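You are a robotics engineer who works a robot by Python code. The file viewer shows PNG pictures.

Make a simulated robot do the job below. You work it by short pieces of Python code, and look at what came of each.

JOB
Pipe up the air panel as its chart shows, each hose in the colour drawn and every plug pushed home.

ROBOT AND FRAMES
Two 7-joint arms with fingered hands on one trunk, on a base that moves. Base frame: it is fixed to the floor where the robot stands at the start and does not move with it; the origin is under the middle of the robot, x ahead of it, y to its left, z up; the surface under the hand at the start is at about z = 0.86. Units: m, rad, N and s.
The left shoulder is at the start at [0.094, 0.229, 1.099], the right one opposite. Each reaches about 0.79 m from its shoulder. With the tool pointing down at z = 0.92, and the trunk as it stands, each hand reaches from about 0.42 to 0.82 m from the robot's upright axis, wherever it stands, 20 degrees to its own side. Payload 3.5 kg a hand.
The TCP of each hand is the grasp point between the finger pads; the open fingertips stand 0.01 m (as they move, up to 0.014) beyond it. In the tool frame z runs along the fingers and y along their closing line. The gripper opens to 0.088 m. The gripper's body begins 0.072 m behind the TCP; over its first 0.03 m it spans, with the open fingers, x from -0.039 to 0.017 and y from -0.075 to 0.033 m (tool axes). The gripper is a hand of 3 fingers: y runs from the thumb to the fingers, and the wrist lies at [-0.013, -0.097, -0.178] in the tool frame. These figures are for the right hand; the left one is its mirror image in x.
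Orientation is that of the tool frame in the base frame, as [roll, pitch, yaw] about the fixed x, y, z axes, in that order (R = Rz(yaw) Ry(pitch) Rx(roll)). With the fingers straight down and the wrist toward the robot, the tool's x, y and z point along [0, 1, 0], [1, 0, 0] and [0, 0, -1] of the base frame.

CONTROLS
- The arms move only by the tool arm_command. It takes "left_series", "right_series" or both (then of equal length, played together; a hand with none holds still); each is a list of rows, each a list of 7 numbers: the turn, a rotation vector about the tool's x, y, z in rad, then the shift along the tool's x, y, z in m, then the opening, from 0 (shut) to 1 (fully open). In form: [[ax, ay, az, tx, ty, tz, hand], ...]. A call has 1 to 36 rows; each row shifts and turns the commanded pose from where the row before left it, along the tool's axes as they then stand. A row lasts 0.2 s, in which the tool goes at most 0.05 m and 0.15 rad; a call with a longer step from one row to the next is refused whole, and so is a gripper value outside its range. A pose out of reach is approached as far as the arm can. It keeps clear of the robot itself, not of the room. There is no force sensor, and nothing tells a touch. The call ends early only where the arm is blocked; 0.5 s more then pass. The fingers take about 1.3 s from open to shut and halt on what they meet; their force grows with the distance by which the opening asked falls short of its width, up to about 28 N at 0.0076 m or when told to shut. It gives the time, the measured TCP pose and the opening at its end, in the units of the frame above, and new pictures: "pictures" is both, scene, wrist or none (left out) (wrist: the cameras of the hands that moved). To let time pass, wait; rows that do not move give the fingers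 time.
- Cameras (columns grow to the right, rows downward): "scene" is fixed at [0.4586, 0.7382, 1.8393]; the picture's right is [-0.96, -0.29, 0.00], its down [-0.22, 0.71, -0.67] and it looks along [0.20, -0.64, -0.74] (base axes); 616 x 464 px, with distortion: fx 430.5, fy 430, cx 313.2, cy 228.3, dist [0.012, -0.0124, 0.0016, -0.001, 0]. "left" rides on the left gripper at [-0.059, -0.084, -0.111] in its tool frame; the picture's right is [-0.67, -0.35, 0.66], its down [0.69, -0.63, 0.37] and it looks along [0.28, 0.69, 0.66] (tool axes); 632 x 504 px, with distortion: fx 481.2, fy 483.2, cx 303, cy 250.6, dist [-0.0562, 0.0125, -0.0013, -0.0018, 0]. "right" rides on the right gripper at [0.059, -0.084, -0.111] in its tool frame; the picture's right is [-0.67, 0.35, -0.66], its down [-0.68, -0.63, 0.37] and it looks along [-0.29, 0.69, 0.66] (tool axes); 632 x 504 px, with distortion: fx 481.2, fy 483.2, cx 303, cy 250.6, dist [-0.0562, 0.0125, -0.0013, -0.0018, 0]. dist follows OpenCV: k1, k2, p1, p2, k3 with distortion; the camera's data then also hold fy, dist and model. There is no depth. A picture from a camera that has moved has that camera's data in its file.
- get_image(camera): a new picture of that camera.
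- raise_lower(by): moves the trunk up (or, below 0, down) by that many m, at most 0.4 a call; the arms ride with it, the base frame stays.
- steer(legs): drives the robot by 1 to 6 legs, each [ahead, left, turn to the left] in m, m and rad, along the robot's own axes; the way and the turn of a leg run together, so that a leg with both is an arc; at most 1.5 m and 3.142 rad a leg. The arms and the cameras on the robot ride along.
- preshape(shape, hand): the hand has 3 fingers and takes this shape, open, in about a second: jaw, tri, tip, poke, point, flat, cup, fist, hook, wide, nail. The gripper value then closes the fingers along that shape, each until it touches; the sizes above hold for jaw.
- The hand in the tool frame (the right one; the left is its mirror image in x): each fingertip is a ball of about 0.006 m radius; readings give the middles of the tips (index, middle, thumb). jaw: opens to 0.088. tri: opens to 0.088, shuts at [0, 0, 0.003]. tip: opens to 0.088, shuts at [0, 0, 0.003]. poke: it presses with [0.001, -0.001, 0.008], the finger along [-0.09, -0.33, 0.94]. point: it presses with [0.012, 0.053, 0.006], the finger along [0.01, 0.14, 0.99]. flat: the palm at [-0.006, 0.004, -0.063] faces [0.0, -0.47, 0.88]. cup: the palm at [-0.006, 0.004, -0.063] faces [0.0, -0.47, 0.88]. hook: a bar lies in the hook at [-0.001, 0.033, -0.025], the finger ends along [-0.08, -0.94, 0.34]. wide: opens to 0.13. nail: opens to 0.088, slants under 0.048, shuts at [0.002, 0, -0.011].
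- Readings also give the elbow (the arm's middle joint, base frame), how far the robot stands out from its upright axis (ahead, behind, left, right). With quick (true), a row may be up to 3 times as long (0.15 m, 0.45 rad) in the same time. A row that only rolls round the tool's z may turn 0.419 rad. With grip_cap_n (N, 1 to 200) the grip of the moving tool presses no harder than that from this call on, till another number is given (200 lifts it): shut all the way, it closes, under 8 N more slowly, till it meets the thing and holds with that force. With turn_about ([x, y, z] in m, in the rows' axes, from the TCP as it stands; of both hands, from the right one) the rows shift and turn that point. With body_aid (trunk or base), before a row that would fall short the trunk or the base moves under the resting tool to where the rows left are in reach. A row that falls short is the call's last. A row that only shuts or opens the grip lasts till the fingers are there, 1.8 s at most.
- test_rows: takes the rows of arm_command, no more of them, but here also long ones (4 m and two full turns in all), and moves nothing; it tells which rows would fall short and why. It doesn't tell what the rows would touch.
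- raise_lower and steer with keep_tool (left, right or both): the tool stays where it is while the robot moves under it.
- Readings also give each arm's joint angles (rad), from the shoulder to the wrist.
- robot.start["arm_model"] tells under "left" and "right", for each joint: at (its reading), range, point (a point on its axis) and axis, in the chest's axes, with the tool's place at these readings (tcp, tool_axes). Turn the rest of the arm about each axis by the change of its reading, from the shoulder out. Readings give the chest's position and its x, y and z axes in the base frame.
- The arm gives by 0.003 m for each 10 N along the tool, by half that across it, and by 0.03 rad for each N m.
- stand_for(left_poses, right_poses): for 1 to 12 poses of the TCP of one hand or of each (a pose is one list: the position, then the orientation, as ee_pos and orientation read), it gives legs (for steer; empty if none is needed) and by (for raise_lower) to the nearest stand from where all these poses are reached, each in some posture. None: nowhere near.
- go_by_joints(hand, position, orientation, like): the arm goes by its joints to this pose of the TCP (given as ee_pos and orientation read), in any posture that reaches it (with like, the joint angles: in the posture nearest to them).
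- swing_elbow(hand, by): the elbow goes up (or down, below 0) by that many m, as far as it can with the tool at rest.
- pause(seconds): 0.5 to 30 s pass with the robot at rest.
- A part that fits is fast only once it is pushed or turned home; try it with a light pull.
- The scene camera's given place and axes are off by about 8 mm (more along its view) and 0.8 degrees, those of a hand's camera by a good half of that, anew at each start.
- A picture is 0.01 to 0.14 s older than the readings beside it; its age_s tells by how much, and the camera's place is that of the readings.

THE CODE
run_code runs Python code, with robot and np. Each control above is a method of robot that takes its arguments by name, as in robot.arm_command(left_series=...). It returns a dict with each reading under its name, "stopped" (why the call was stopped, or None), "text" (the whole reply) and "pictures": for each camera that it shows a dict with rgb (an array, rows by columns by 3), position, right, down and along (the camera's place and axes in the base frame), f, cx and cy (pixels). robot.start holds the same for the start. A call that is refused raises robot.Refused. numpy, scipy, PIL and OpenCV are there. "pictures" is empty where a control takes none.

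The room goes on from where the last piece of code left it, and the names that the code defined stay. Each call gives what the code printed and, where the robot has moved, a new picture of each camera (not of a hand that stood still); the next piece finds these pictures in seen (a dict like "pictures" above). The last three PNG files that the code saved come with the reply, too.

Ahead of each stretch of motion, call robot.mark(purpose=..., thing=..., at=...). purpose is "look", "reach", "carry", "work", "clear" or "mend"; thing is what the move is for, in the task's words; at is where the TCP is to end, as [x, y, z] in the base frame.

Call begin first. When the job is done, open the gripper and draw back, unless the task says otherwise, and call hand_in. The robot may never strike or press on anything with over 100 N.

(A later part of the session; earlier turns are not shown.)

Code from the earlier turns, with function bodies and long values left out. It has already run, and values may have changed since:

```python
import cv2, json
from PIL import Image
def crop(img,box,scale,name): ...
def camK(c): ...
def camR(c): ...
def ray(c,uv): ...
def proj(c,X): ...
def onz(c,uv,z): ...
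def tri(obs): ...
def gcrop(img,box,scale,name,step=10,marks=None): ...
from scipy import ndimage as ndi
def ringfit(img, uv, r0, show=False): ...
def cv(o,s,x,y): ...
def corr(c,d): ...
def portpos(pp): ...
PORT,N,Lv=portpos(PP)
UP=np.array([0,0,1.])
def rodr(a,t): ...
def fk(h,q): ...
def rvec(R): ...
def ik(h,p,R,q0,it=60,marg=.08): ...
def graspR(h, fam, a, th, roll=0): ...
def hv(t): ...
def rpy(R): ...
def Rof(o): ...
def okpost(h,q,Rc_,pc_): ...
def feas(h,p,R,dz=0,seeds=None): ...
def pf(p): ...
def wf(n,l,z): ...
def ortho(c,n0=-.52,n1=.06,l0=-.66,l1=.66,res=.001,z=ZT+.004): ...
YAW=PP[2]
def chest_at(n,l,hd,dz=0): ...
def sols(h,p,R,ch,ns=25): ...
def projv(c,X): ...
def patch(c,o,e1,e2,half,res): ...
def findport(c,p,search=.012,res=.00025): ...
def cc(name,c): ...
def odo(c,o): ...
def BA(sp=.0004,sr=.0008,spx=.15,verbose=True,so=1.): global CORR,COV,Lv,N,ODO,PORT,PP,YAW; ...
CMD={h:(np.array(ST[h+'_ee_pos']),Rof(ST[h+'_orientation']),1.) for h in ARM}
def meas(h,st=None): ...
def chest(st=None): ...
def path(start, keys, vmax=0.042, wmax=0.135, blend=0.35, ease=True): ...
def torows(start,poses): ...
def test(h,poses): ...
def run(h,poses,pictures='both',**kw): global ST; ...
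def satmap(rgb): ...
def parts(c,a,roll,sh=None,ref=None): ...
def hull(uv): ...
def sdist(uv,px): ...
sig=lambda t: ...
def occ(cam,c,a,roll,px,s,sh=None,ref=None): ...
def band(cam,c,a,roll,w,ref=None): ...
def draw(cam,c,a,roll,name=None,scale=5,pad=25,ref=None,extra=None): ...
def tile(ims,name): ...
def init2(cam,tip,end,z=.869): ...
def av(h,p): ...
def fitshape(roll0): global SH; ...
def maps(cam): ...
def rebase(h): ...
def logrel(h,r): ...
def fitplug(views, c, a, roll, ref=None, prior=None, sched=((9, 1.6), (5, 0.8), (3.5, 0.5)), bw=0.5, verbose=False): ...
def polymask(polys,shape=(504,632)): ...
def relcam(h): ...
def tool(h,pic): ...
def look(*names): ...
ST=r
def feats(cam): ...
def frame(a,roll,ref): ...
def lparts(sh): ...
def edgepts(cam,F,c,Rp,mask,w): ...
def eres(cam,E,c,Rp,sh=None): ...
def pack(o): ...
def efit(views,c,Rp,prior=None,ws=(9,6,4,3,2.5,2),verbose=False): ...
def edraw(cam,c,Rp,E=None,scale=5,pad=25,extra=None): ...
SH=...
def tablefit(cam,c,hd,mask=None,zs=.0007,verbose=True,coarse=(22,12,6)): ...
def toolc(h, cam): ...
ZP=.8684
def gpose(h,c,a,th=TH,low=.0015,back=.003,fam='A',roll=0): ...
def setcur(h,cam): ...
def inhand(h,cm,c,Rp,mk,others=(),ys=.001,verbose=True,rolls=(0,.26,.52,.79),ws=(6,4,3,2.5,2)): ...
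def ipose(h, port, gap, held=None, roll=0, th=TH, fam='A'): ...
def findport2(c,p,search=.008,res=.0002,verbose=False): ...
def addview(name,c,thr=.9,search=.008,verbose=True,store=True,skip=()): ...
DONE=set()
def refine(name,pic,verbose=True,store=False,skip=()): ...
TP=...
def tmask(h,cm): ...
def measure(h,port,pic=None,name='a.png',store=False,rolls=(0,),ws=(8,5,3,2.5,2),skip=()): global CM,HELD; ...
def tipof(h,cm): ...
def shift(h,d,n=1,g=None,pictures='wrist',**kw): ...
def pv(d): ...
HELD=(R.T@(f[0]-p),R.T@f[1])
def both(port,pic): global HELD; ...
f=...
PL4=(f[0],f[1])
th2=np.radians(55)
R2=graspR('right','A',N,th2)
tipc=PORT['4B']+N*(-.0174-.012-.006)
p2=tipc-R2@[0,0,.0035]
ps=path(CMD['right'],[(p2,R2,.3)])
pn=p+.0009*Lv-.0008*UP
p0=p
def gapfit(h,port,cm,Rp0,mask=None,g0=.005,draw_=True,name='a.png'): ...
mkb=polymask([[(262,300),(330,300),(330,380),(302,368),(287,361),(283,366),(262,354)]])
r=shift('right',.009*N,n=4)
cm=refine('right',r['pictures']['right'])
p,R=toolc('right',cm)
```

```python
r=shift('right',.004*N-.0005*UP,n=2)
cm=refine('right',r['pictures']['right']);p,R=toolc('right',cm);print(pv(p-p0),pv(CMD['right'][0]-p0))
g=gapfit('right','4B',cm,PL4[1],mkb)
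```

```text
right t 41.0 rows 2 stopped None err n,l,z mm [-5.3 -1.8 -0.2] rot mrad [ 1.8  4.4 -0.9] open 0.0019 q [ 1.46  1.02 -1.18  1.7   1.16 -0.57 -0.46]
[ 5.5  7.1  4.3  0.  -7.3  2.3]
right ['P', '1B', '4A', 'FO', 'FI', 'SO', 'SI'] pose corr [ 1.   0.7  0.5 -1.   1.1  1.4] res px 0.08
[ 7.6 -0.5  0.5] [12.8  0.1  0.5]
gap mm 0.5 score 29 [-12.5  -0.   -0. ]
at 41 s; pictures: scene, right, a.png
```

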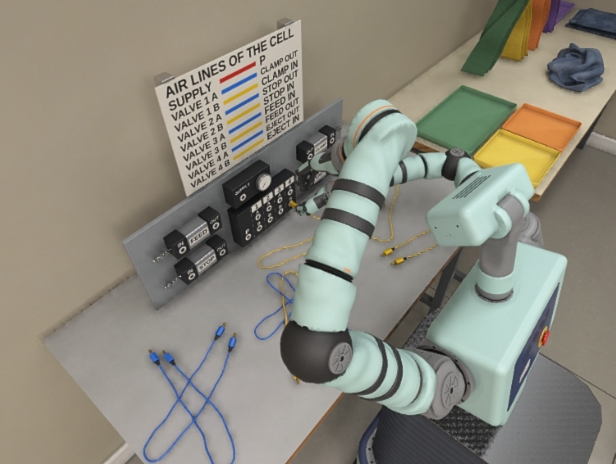

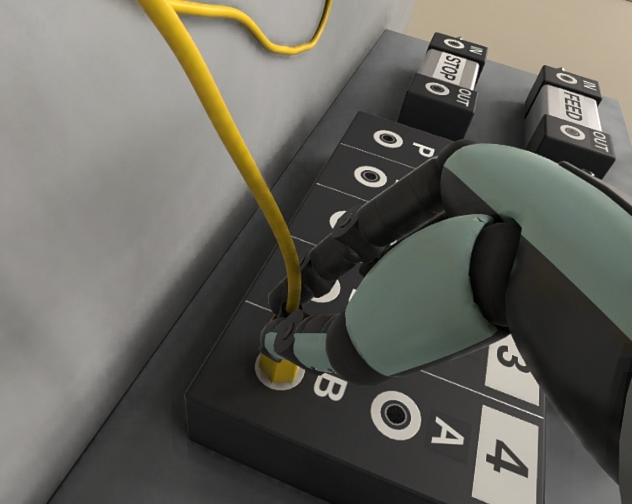

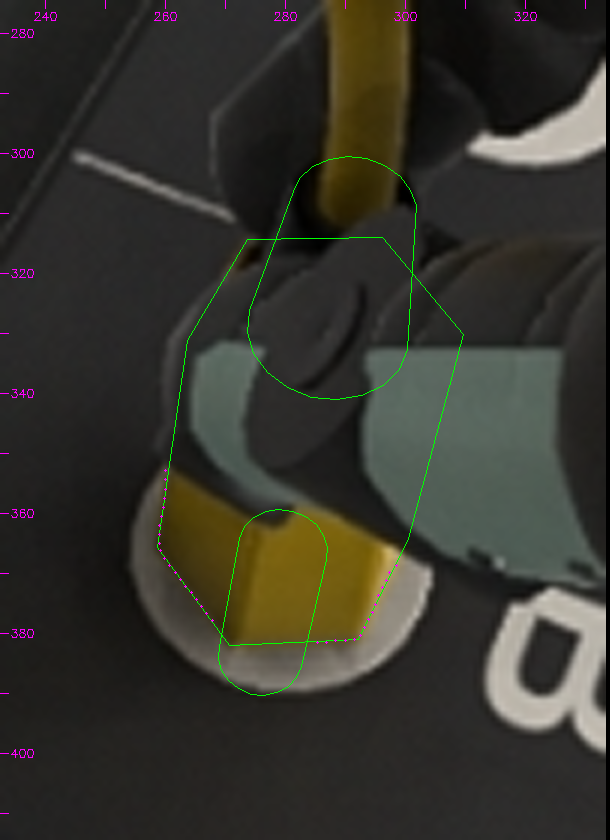

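```python
r=shift('right',.0025*N,n=1)
cm=refine('right',r['pictures']['right']);p,R=toolc('right',cm);print(pv(p-p0),pv(CMD['right'][0]-p0))
g=gapfit('right','4B',cm,PL4[1],mkb,g0=.003,name=None)
robot.mark(purpose='work',thing='light pull on the yellow plug in VALVE 4 B',at=list(CMD['right'][0]-.012*N))
r=shift('right',-.012*N,n=3)
cm=refine('right',r['pictures']['right']);p,R=toolc('right',cm);print(pv(p-p0),pv(CMD['right'][0]-p0))
g2=gapfit('right','4B',cm,PL4[1],mkb,g0=.003,name=None);tile([g[2],g2[2]],'a.png')
```

```text
right t 41.5 rows 1 stopped None err n,l,z mm [-6.4 -1.1 -1.3] rot mrad [ 0.3  3.4 -2.6] open 0.0022 q [ 1.47  1.02 -1.18  1.69  1.16 -0.57 -0.48]
[ 5.5  7.1  4.3  1.8 -6.4  1.9]
right ['P', '1B', '4A', 'FO', 'FI', 'SO', 'SI'] pose corr [ 0.5  0.4 -0.   1.3 -0.3  1.3] res px 0.13
[ 8.5 -0.7  0.5] [15.3  0.1  0.5]
gap mm 0.3 score 25 [-12.3  -0.   -0. ]
right t 42.4 rows 3 stopped None err n,l,z mm [ 2.  -1.2 -2.2] rot mrad [2.2 1.4 0.8] open 0.0017 q [ 1.45  1.03 -1.16  1.73  1.12 -0.59 -0.42]
[ 5.4  6.3  3.1 -1.3 -6.3  2.2]
right ['P', '1B', '3B', '4A', 'FO', 'FI', 'SO', 'SI'] pose corr [ 1.1  0.2  0.7  0.1 -0.9  1.5] res px 0.08
[ 5.7 -0.8 -0.9] [3.3 0.1 0.5]
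gap mm 0.5 score 29 [-12.5   0.    0.1]
at 42 s; pictures: scene, left, a.png
```

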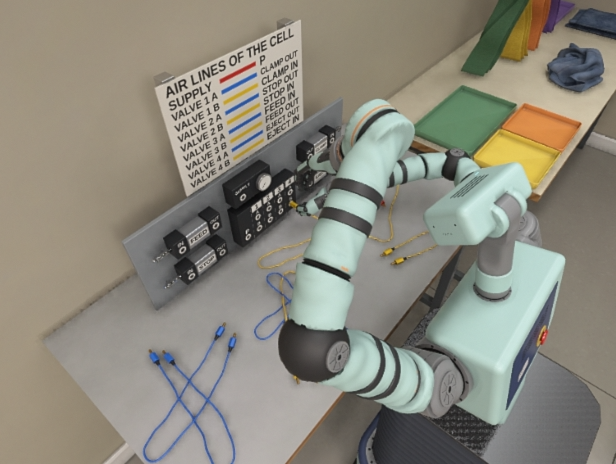

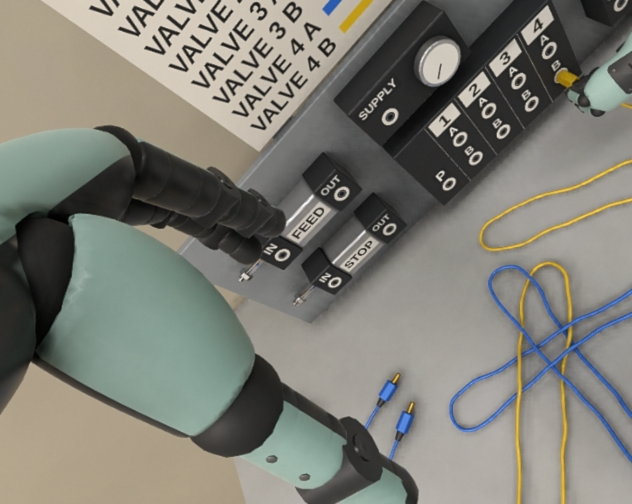

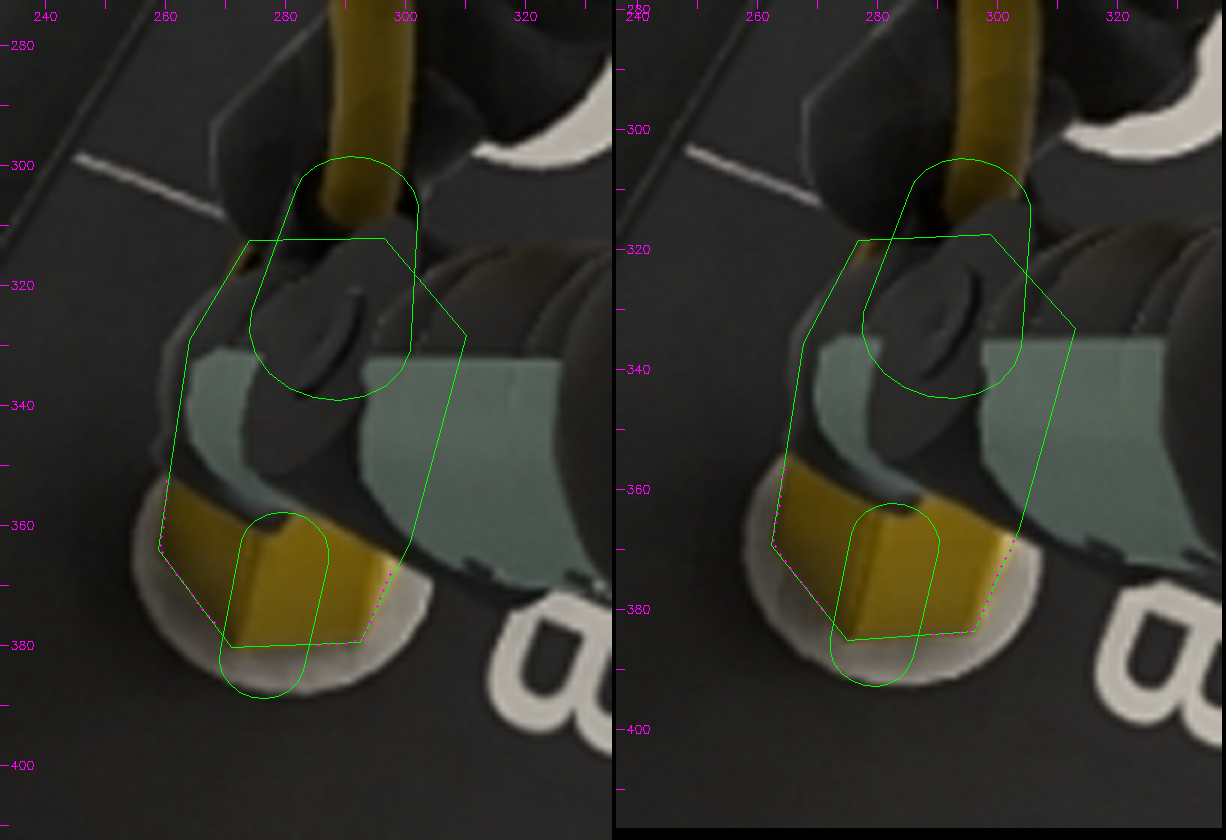

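```python
DONE.add('4B')
SC=cc('scene',seen['scene'])
Image.fromarray(ortho(SC,z=ZP)).save('a.png')
gcrop(seen['scene']['rgb'],(370,150,450,270),8,'b.png')
```

```text
at 42 s; pictures: a.png, b.png
```

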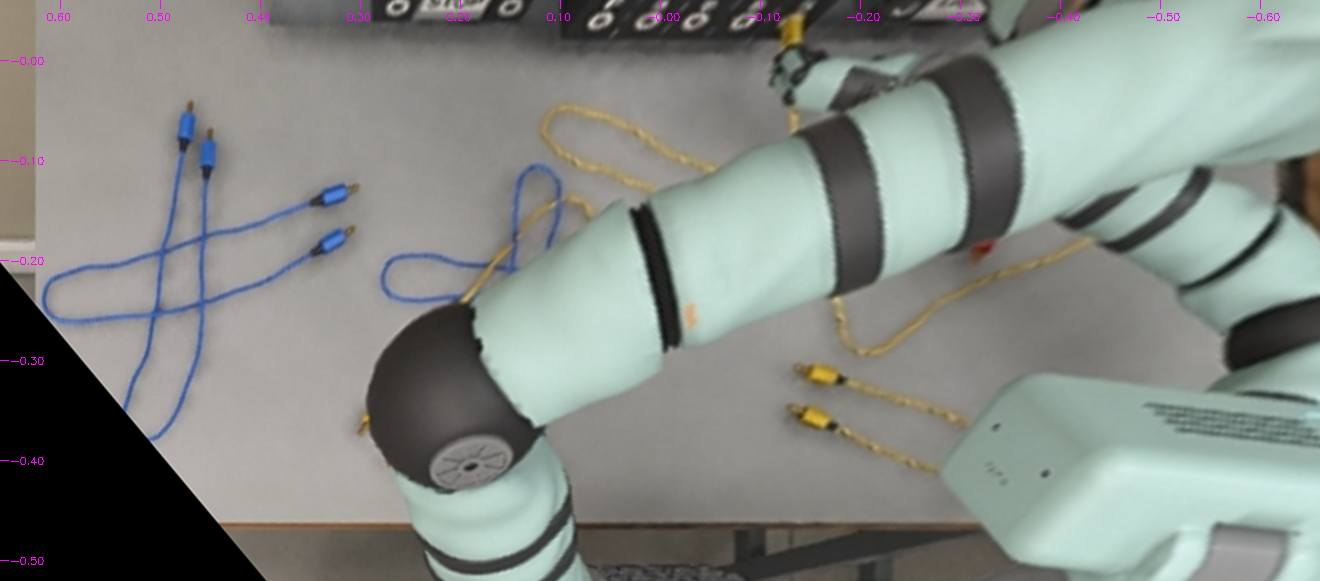

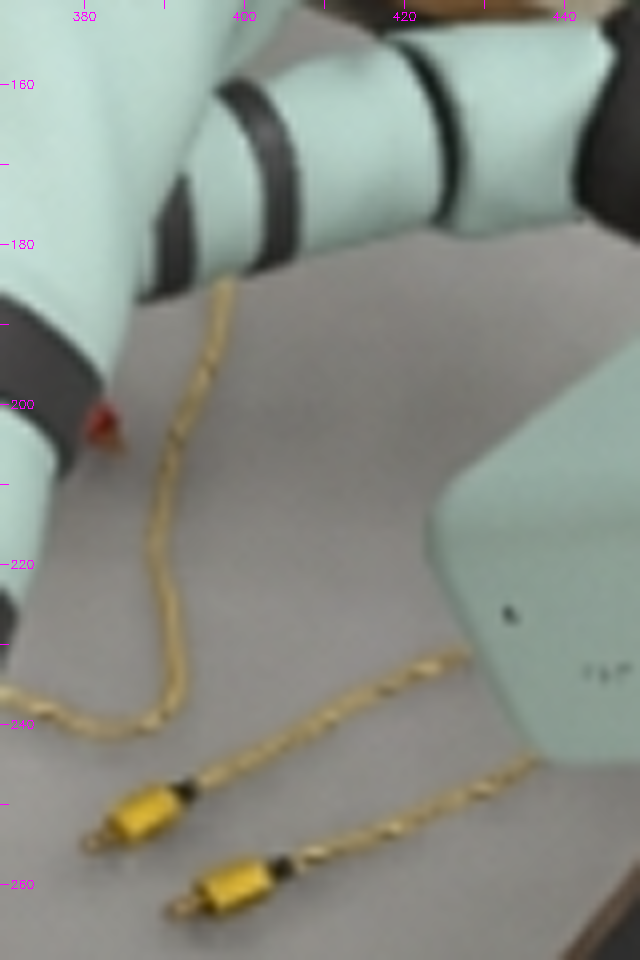

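```python
TH=np.radians(45)
def pre(h,n,l,hd,th=None,fam='A',up=.06,roll=0):
    p,R=gpose(h,wf(n,l,ZP),hv(np.radians(hd)+YAW),th or TH,fam=fam,roll=roll);return p+up*UP,R
def leave(h,back=.025,up=.045,g=.33):
    p,R,_=CMD[h];return [(p,R,g)],(p-back*N+up*UP,R,g)
setcur('right',cm)
pp,Rp_=pre('right',-.155,-.48,-58)
o,k1=leave('right')
ps=path(o[0],[k1,(pp+.03*UP+.04*Lv,Rp_,.36),(pp,Rp_,.36)],blend=.5);print(len(ps),test('right',o+ps+[(pp-.06*UP,Rp_,.36)])['text'][:60])
robot.mark(purpose='clear',thing='yellow plug in VALVE 4 B',at=list(k1[0]))
r=run('right',o,pictures=None,grip_cap_n=200)
robot.mark(purpose='reach',thing='second plug of the yellow hose, for EJECT IN',at=list(pp-.06*UP))
r=run('right',ps,pictures='wrist');logrel('right',r);print(r['right_elbow'])
```

```text
12 every row is in reach
right fingertips at the last pose, as 
right t 43.5 rows 1 stopped None err n,l,z mm [-1.2  0.8  0.1] rot mrad [-2.1 -0.6 -2. ] open 0.0303 q [ 1.45  1.03 -1.16  1.74  1.12 -0.59 -0.42]
right t 46.9 rows 12 stopped None err n,l,z mm [2.2 1.  0.9] rot mrad [-5.1 -0.6 -3.5] open 0.032 q [ 1.03  1.91 -1.02  2.06  0.93 -0.74  0.49]
[0.1218, -0.3369, 1.1596]
at 47 s; pictures: scene, right
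```

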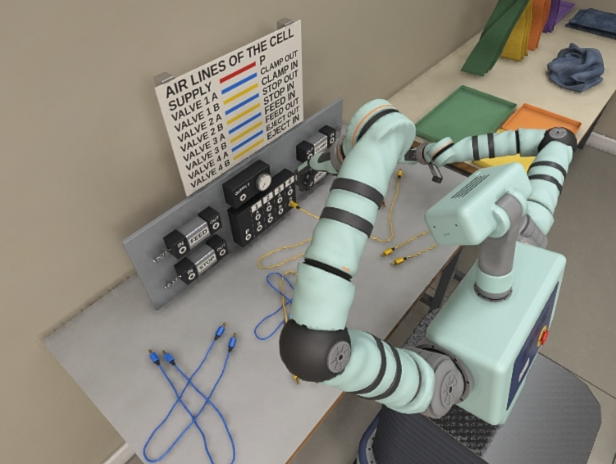

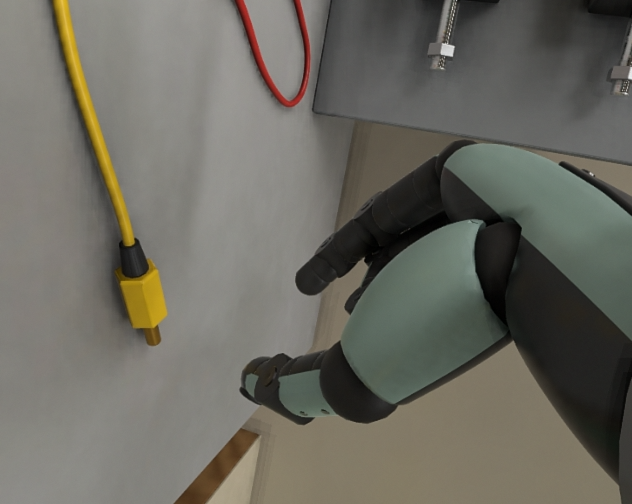

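```python
def locate(h,tip,end,pic=None,mask=None,name='a.png'):
    global CM,CUR
    pic=pic or look(h)[h];cm=refine(h,pic,store=False);q=init2(cm,tip,end,ZP);CM=cm
    f=tablefit(cm,q[:2],q[2],mask=mask,zs=.003,coarse=(10,6));CUR=f
    if name: tile([edraw(cm,*f)],name)
    return cm,f
def gpose(h,c,a,th=None,low=.0013,back=.005,fam='A',roll=0):
    a=np.array([a[0],a[1],0]);a/=np.linalg.norm(a);R=graspR(h,fam,a,th or TH,roll)
    return np.array(c)-low*UP-back*a-R@[0,0,.0033],R
cm,f=locate('right',(153,341),(128,243),r['pictures']['right'])
setcur('right',cm);pg,Rg=gpose('right',f[0],f[1][:,0])
robot.mark(purpose='reach',thing='second plug of the yellow hose, for EJECT IN',at=list(pg))
r=run('right',path(CMD['right'],[(pg,Rg,.33)],vmax=.025),pictures='wrist');logrel('right',r);print(r['right_fingertips'],r['right_ee_pos'])
OPENM={'right':[(238,362),(262,348),(280,342),(300,344),(325,338),(345,325),(400,420),(300,425),(240,405)]}
def atbottom(h,pic,name='b.png'):
    cm=refine(h,pic,verbose=False);p,R=toolc(h,cm);pc_,Rc_,_=CMD[h]
    c0=p+R@Rc_.T@(CUR[0]-pc_);R0=R@Rc_.T@CUR[1]
    f=efit([(cm,polymask([OPENM[h]]),1)],c0,R0,prior=lambda c,a:[a[2]/.01,(c[2]-ZP)/.0012],verbose=True);m=p+R@[0,0,.0033];d=f[0]-m;a=f[1][:,0];s=np.cross(UP,a)
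    print('plug vs tips: ahead %.1f left %.1f up %.1f'%(d@a*1e3,d@s*1e3,d[2]*1e3),'yaw',round(np.degrees((R.T@a)[1]),1),'plug z',f[0][2])
    tile([edraw(cm,f[0],f[1],f[2][0],5,45)],name);return cm,f
cm,fb=atbottom('right',r['pictures']['right'])
```

```text
right no ports
plug n,l,z [-0.1513 -0.4817  0.8686] heading -62.6 pitch 0.2 edges 189 rms 0.3
right t 48.2 rows 4 stopped None err n,l,z mm [-1.2  0.7 -0.8] rot mrad [1.  0.4 1.6] open 0.0281 q [ 0.94  1.78 -1.04  2.04  0.7  -0.87  0.77]
[[0.0001, 0.02, 0.0031], [-0.0067, -0.003, -0.0397], [0.0, -0.0206, 0.0034]] [0.515, -0.4428, 0.8688]
edges [116] rms [0.32]
plug vs tips: ahead 5.6 left 0.4 up 1.2 yaw 0.8 plug z 0.8668899463694805
at 48 s; pictures: scene, right, a.png, b.png
```

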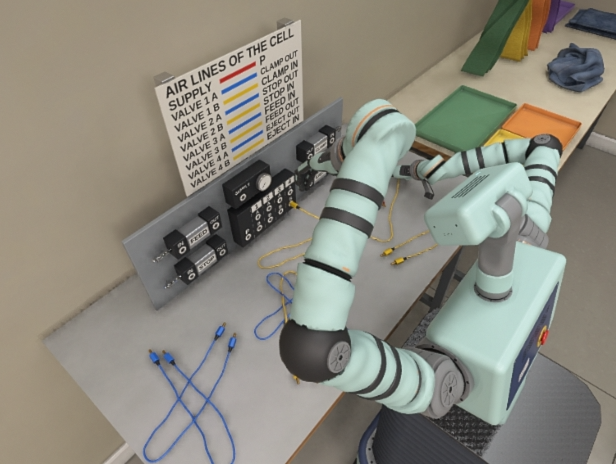

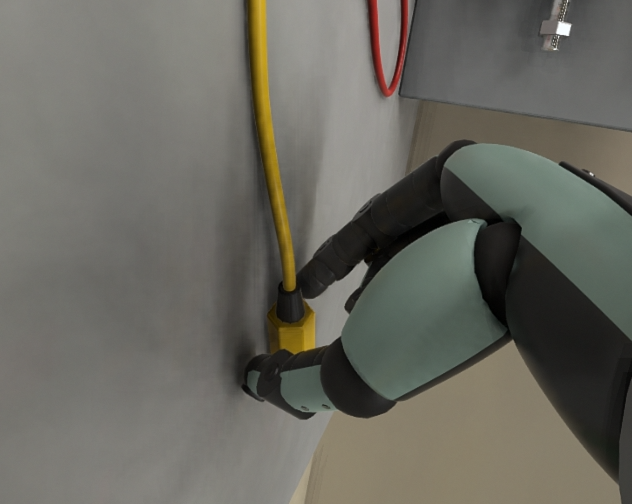

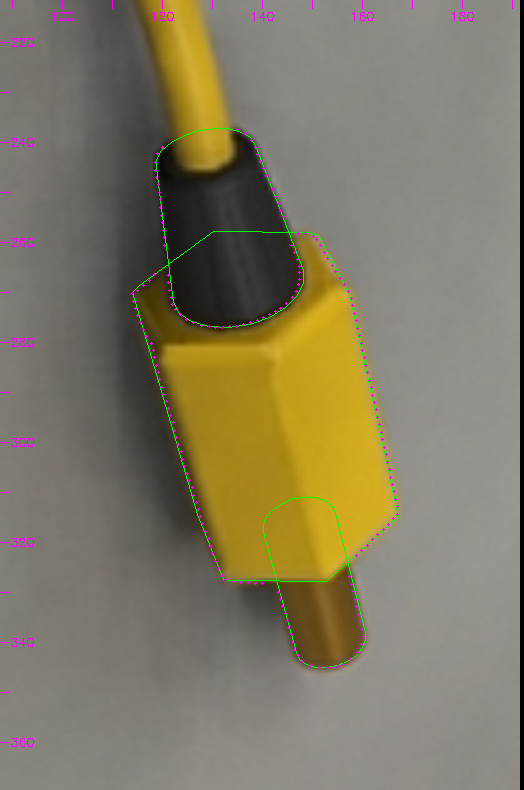

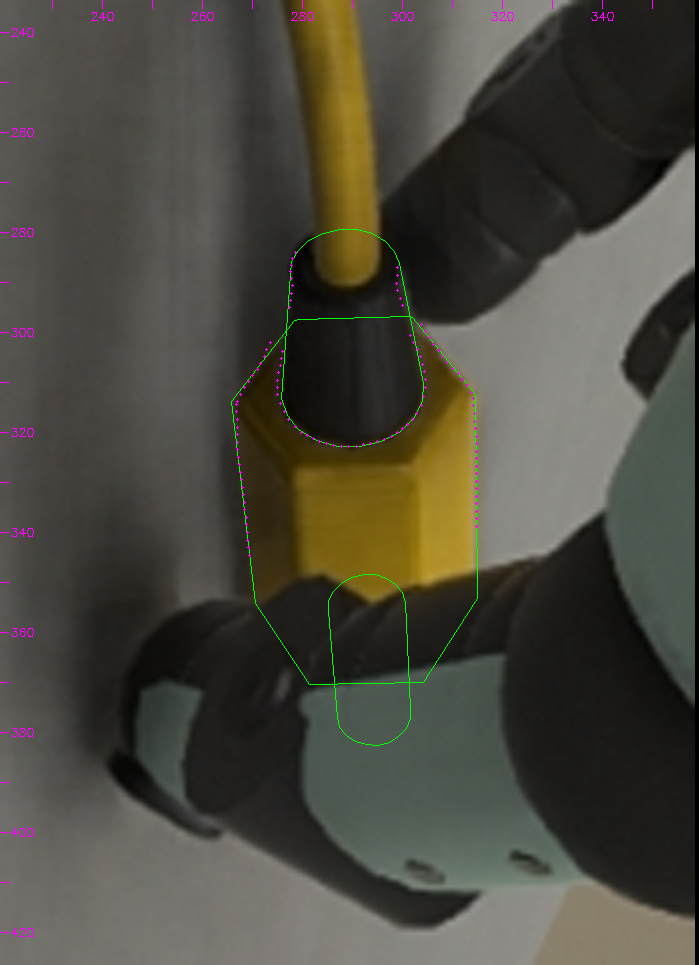

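```python
def closelift(h,cap=24,lift=(.006,.016,.03),d=np.zeros(3)):
    global HELD
    p,R,g=CMD[h];p=p+d
    r=run(h,[(p,R,.17),(p,R,0.),(p,R,0.)],pictures=None,grip_cap_n=cap)
    if r[h+'_opening']>.0125: r=run(h,[(p,R,0.)]*2,pictures=None)
    r=run(h,[(p+z*UP,R,0.) for z in lift],pictures='wrist');logrel(h,r);print(r[h+'_fingertips']);return r
p,R=toolc('right',cm);HELD=(R.T@(fb[0]-p),R.T@fb[1])
robot.mark(purpose='carry',thing='yellow plug to EJECT IN',at=list(PORT['EI']-.05*N))
r=closelift('right')
cm,_=measure('right',None,r['pictures']['right'],rolls=(0,.26,.52,.79))
```

```text
right t 49.7 rows 3 stopped None err n,l,z mm [-1.9 -0.7  1. ] rot mrad [1.7 0.4 2.3] open 0.0143 q [ 0.94  1.78 -1.04  2.04  0.7  -0.86  0.77]
right t 50.3 rows 2 stopped None err n,l,z mm [-2.1 -0.6 -1.4] rot mrad [0.4 3.4 3.1] open 0.013 q [ 0.93  1.78 -1.04  2.04  0.7  -0.86  0.77]
right t 51.4 rows 3 stopped None err n,l,z mm [-0.5 -0.2 -1.1] rot mrad [0.4 3.4 3.1] open 0.0123 q [ 0.98  1.83 -1.02  2.06  0.82 -0.87  0.69]
[[0.001, 0.0093, 0.0019], [-0.007, -0.0024, -0.0498], [-0.0005, -0.0104, 0.0016]]
right no ports
in tool c [-4.2116 -0.8223  5.3111] a [-0.7196 -0.022   0.694 ] tilt 43.9 | vs tips: ahead 5.7 up 0.5 lat -0.3 score 62 edges [91]
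at 51 s; pictures: scene, right, a.png
```

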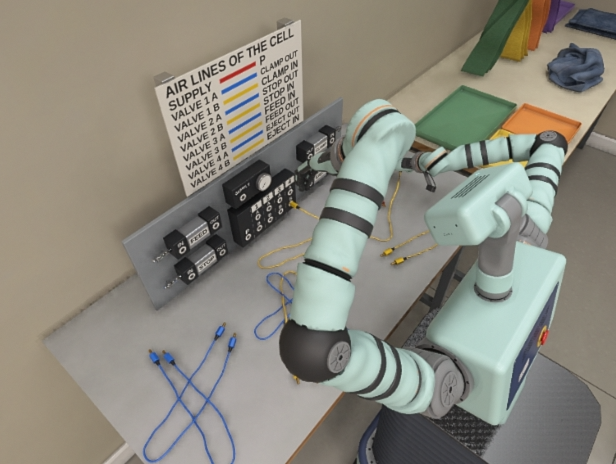

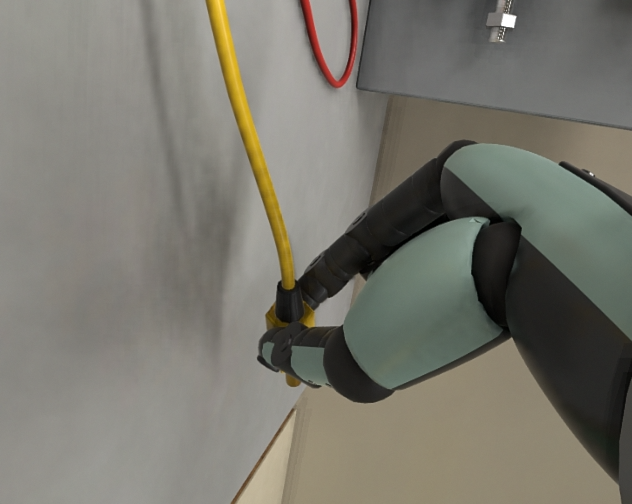

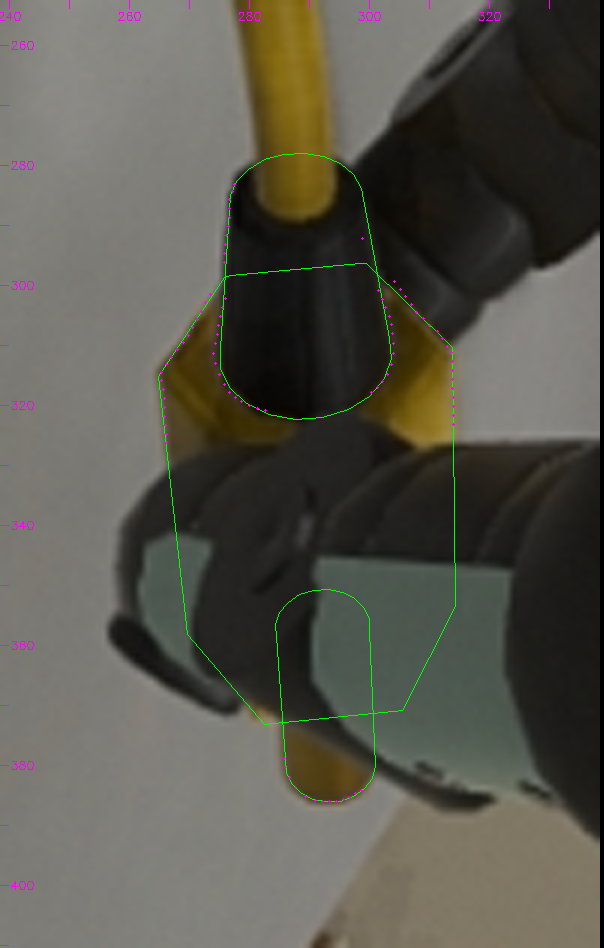

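```python
TP['right']=np.array([(253,355),(256,339),(264,328),(277,324),(286,322),(294,320),(303,321),(309,325),(340,323),(400,330),(400,420),(330,389),(322,390),(313,390),(302,386),(292,380),(282,374),(275,375),(262,369)],float)
def greenspot(h,cam,guess):
    f=cam['rgb'].astype('f');f=cv2.GaussianBlur(f,(0,0),.8);m=(f[...,1]>f[...,0]*1.05+1)&(f[...,1]>f[...,2]*1.02)&(f[...,1]>45)
    lab,n=ndi.label(ndi.binary_opening(m,iterations=2));best=None
    for i,sl in enumerate(ndi.find_objects(lab)):
        ys,xs=np.where(lab[sl]==i+1)
        if 60<len(ys)<520:
            c=np.array([xs.mean()+sl[1].start,ys.mean()+sl[0].start]);d=np.linalg.norm(c-guess)
            if d<22 and (best is None or d<best[0]): best=(d,c)
    return best[1] if best else None
GREF={'right':greenspot('right',cm,np.array([267,352.]))};print(GREF)
def tmask(h,cm):
    g=greenspot(h,cm,GREF[h])
    if g is None: print('thumb patch not found');g=GREF[h]
    return polymask([TP[h]+g-GREF[h]])
def inhand(h,cm,c,Rp,mk,others=(),ys=.002,verbose=True,rolls=(0,.26,.52,.79),ws=(6,4,3,2.5,2)):
    p,R=toolc(h,cm);ft=np.array(ST[h+'_fingertips']);ymid=(ft[0,1]+ft[2,1])/2
    pr=lambda cc_,a:[((R.T@(cc_-p))[1]-ymid-.001)/ys,(R.T@a)[1]/.1]
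    best=None
    for ro in rolls:
        vs=[(cm,mk,1)]+list(others)
        f=efit(vs,c,Rp@rodr(np.array([1.,0,0]),ro),prior=pr,ws=ws)
        sc_=sum(np.sum(np.exp(-(eres(v[0],E,f[0],f[1])/.5)**2)*E['w']) for v,E in zip(vs,f[2]) if E['n'])
        if best is None or sc_>best[0]: best=(sc_,f)
    f=best[1];ct=R.T@(f[0]-p);at=R.T@f[1][:,0];m=(ft[0]+ft[2])/2;d=ct-m;ut=np.cross(at,[0,1,0]);ut*=-np.sign(ut[2])
    if verbose: print('in tool c',np.round(ct*1e3,1),'a',np.round(at,3),'tilt',round(np.degrees(np.arcsin(at[2])),1),'| vs tips: ahead %.1f up %.1f lat %.1f'%(d@at*1e3,d@ut*1e3,d[1]*1e3),'score',round(best[0]),'edges',[E['n'] for E in f[2]])
    return f
def ipose(h,port,gap,held=None,roll=0,th=None,fam='A'):
    ct,Rt=held or HELD;at=Rt[:,0];R0=graspR(h,fam,N,th or TH,roll);a0=R0@at
    v=np.cross(a0,N);R=cv2.Rodrigues(v/np.linalg.norm(v)*np.arcsin(np.linalg.norm(v)))[0]@R0 if np.linalg.norm(v)>1e-9 else R0
    return PORT[port]-N*(gap+SH[1]/2+SH[3])-R@ct,R
cm,_=measure('right',None,r['pictures']['right'])
setcur('right',cm);st=CMD['right'];pi_,Ri=ipose('right','EI',.012)
ps=path(st,[(st[0]+.05*UP+.02*Lv,st[1],0),(pi_-.05*N+.01*UP,Ri,0),(pi_,Ri,0)],blend=.5,vmax=.038);print(len(ps),test('right',ps+[(pi_+.035*N,Ri,0)])['text'][:30])
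robot.mark(purpose='carry',thing='yellow plug to EJECT IN',at=list(pi_))
r=run('right',ps,pictures='wrist');logrel('right',r);print(r['right_fingertips'])
cm,_=measure('right','EI',r['pictures']['right'],store=True,rolls=(0,.2,-.2))
```

```text
{'right': array([267.2565, 351.2827])}
right no ports
in tool c [-4.2 -0.8  5.3] a [-0.72  -0.022  0.693] tilt 43.9 | vs tips: ahead 5.7 up 0.5 lat -0.2 score 63 edges [92]
13 every row is in reach
right fi
right t 54.5 rows 13 stopped None err n,l,z mm [-1.8  0.3 -0.3] rot mrad [-2.1 -1.5  2.3] open 0.0116 q [ 1.28  1.38 -0.97  1.55  2.3  -0.82 -1.41]
[[0.001, 0.0093, 0.0019], [-0.007, -0.0024, -0.0498], [-0.0002, -0.0104, 0.0015]]
right ['P', 'S', '1A', '1B', '2A', '2B', '3A', '3B', 'FO', 'FI', 'SO', 'SI', 'CI', 'EI'] pose corr [ 0.4 -0.4 -0.   0.5  1.   1.9] res px 0.34
in tool c [-3.8 -1.   5.4] a [-0.725  0.003  0.688] tilt 43.5 | vs tips: ahead 5.6 up 0.3 lat -0.4 score 52 edges [90]
pin tip from port n,l,z mm [-13.41   1.26   0.25] axis yaw,pitch deg [1.5 0.4]
at 55 s; pictures: scene, right, a.png
```

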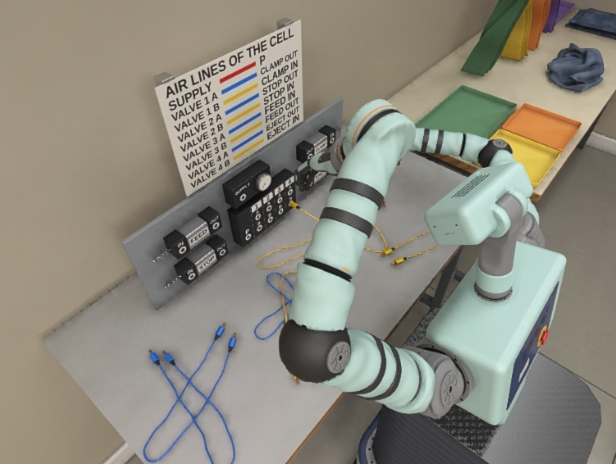

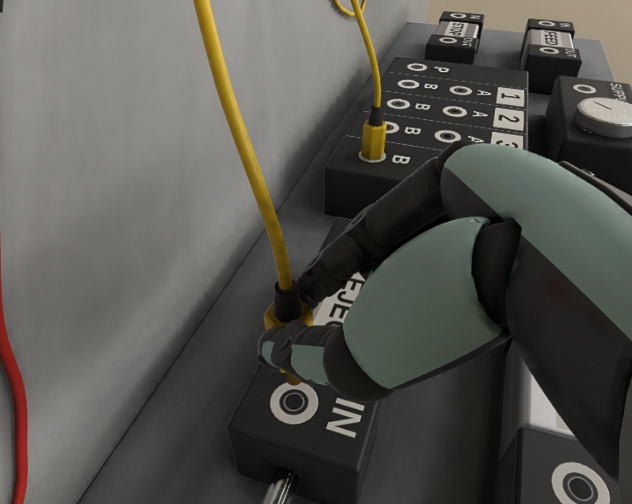

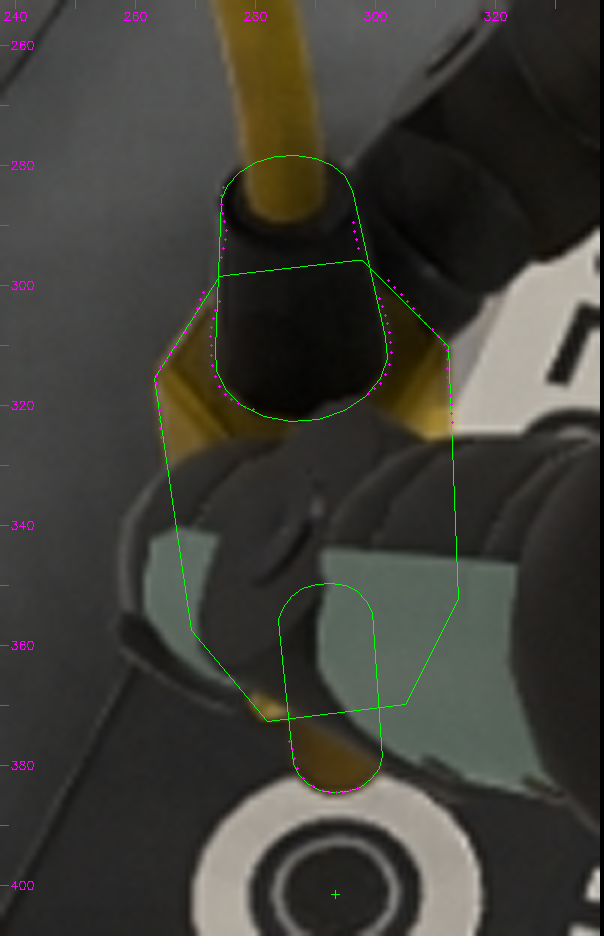

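```python
def enter(h,port,cm,depth=.005,bias=np.zeros(3),roll=0,fam='A',th=None):
    global p0
    setcur(h,cm);st=CMD[h];p1,R1=ipose(h,port,.003,roll=roll,fam=fam,th=th);p1=p1+bias
    ps=path(st,[(p1,R1,0)],vmax=.007,wmax=.04,ease=False)+[(p1+N*(.003+depth)*(i+1)/3,R1,0) for i in range(3)]
    robot.mark(purpose='work',thing=f'push the plug home in port {NAMES[port]}',at=list(p1+.0176*N))
    r=run(h,ps,pictures='wrist');logrel(h,r);print(np.array(r[h+'_fingertips'])[[0,2]].ravel()*1e3)
    cm,im=measure(h,port,r['pictures'][h]);print('lag',pv(CMD[h][0]-toolc(h,cm)[0]));return cm
NAMES={'P':'P','S':'SUPPLY','FO':'FEED OUT','FI':'FEED IN','SO':'STOP OUT','SI':'STOP IN','CO':'CLAMP OUT','CI':'CLAMP IN','EO':'EJECT OUT','EI':'EJECT IN',**{f'{i}{c_}':f'VALVE {i} {c_}' for i in '1234' for c_ in 'AB'}}
cm=enter('right','EI',cm)
```

```text
right t 56.0 rows 5 stopped None err n,l,z mm [-0.8  0.3 -0.3] rot mrad [-1.4  2.4 -3.1] open 0.012 q [ 1.32  1.33 -0.98  1.46  2.28 -0.85 -1.39]
[ 1.   9.3  1.9  1.6 -9.5  2.9]
right ['P', 'S', '1A', '1B', '2A', '2B', '3A', '3B', '4A', 'FO', 'SO', 'CI', 'EO', 'EI'] pose corr [ 2.7  1.4  0.7 -0.7 -0.2  0.7] res px 0.39
in tool c [-3.1 -0.3  5.5] a [-0.711  0.036  0.702] tilt 44.6 | vs tips: ahead 5.3 up 0.8 lat -0.2 score 52 edges [87]
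pin tip from port n,l,z mm [ 3.46  1.21 -0.87] axis yaw,pitch deg [ 2.1 -1.3]
lag [ 1.1  0.4 -0.4]
at 56 s; pictures: scene, right, a.png
```

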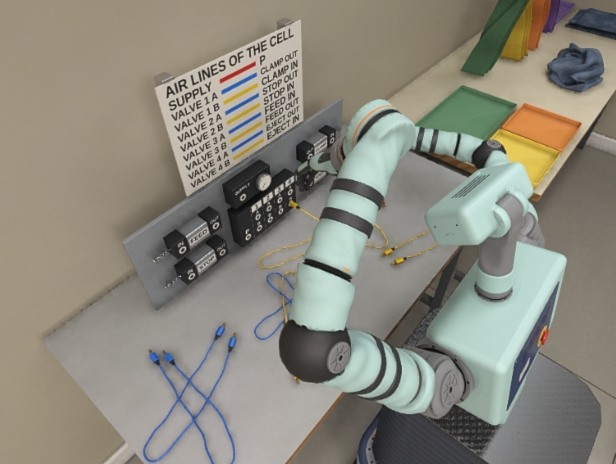

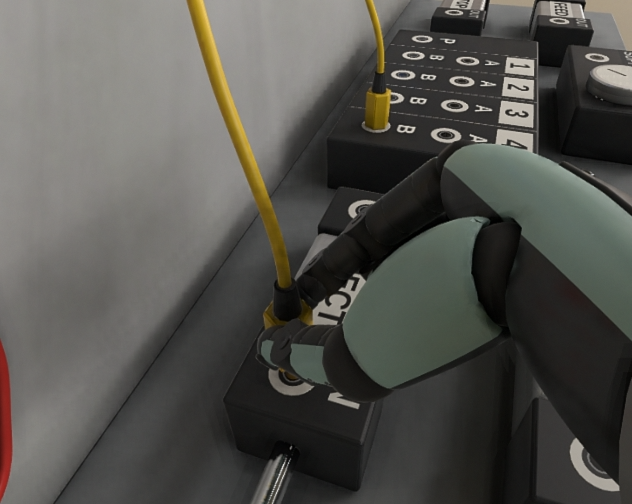

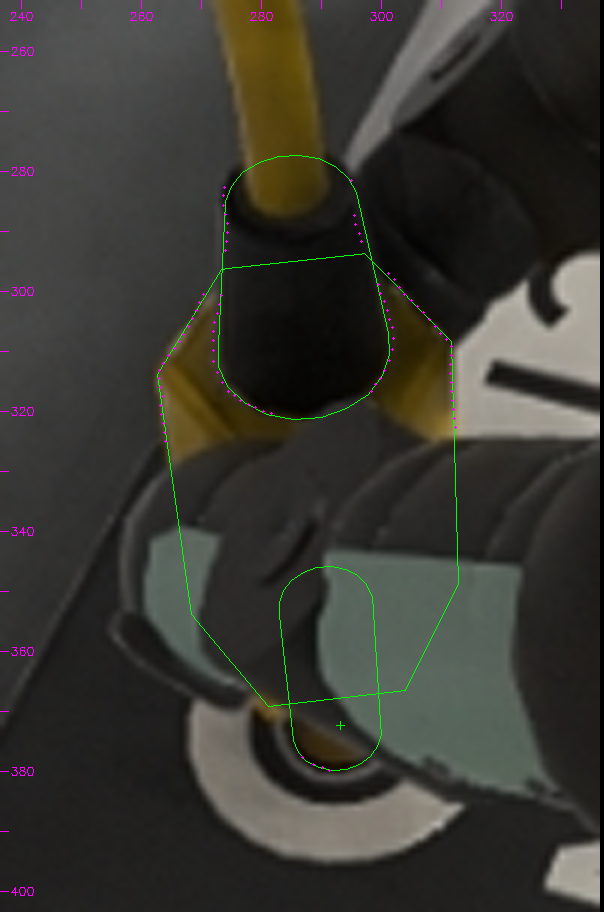

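```python
def press(h,port,d,n=6,cap=200,extra=np.zeros(3),name='a.png'):
    global HELD,CM
    r=shift(h,d*N+extra,n=n,grip_cap_n=cap)
    cm=refine(h,r['pictures'][h]);CM=cm;p,R=toolc(h,cm);print('lag',pv(CMD[h][0]-p),'tips from face',pv(p+R@[0,0,.0033]-PORT[port]))
    g=gapfit(h,port,cm,frame(N,np.arctan2((R@HELD[1])[2,1],(R@HELD[1])[:,1]@Lv),UP),tmask(h,cm),g0=.0055,name=name)
    return cm,g
cm,g=press('right','EI',.019)
```

```text
right t 57.5 rows 6 stopped None err n,l,z mm [-7.2 -2.   0.2] rot mrad [-0.9  4.4 -6.8] open 0.0113 q [ 1.34  1.26 -0.98  1.36  2.29 -0.91 -1.41]
[ 1.   9.3  1.9  2.3 -9.7  0.3]
right ['P', 'S', '1A', '1B', '2A', '2B', '3A', '3B', '4A', 'FO', 'EO'] pose corr [ 0.5  0.5  0.7  1.  -1.3  3.4] res px 0.41
lag [ 6.7  0.2 -1.1] tips from face [-13.6   0.8  -0. ]
gap mm 1.1 score 60 [-13.1   0.    0.1]
at 58 s; pictures: scene, right, a.png
```

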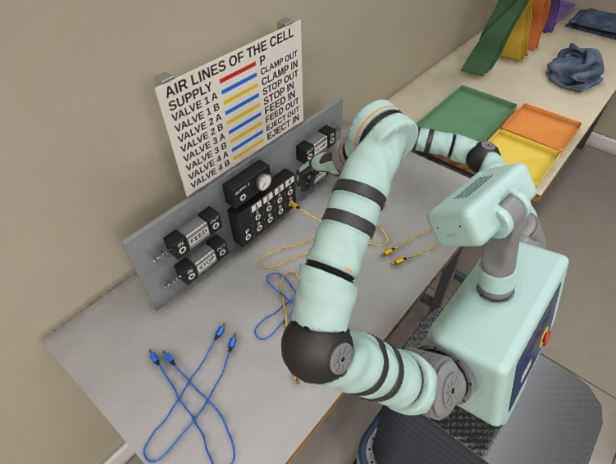

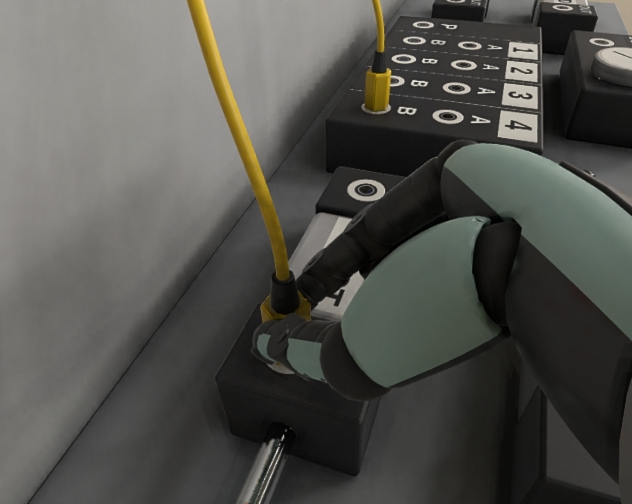

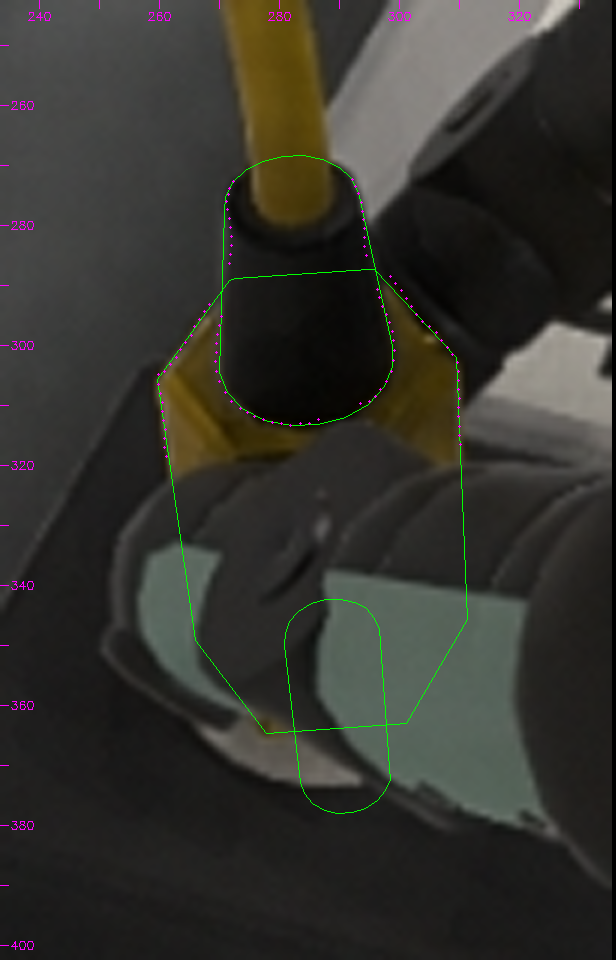

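```python
def pullrelease(h,port,cm,g_,pull=.0045,op=.36):
    p,R=toolc(h,cm);lag=CMD[h][0]-p;d=-lag-pull*N
    robot.mark(purpose='work',thing=f'light pull on the plug in {NAMES[port]}',at=list(CMD[h][0]+d))
    r=shift(h,d,n=3)
    cm=refine(h,r['pictures'][h],verbose=False);p,R=toolc(h,cm);print('pull lag',pv(CMD[h][0]-p))
    g1=gapfit(h,port,cm,g_[1][1],tmask(h,cm),g0=.004,name=None)
    if g1[0]>.003: tile([g1[2]],'a.png');print('NOT HOME');return cm,g1
    robot.mark(purpose='clear',thing=f'plug in {NAMES[port]}',at=list(CMD[h][0]))
    r=shift(h,np.zeros(3),g=op)
    DONE.add(port);cm=refine(h,r['pictures'][h]);g2=gapfit(h,port,cm,g1[1][1],polymask([OPENM[h]]),g0=.004,name=None);tile([g1[2],g2[2]],'a.png');SEAT[port]=g2[1][:2]
    setcur(h,cm);return cm,g2
SEAT={'4B':g2[1][:2]}
cm,g=pullrelease('right','EI',cm,g)
```

```text
right t 58.6 rows 3 stopped None err n,l,z mm [ 2.   0.2 -1. ] rot mrad [-1.1  0.4 -1.7] open 0.0111 q [ 1.32  1.3  -0.97  1.41  2.28 -0.88 -1.4 ]
[  1.    9.3   1.9   1.4 -10.2   2.2]
pull lag [-2.2  0.   0.9]
gap mm 0.6 score 46 [-12.6  -0.   -0.1]
right t 60.1 rows 1 stopped None err n,l,z mm [-0.4 -0.4 -1.7] rot mrad [-1.1  0.4 -1.7] open 0.0341 q [ 1.32  1.3  -0.97  1.41  2.28 -0.88 -1.4 ]
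[  0.2  21.7   3.6   0.3 -23.    1.5]
right ['P', 'S', '1A', '1B', '2A', '2B', '3A', '3B', '4A', 'FO', 'SO', 'EO'] pose corr [ 1.   1.5  0.9  0.5 -1.   1.4] res px 0.31
gap mm 0.5 score 62 [-12.5  -0.2  -0.3]
at 60 s; pictures: scene, right, left, a.png
```

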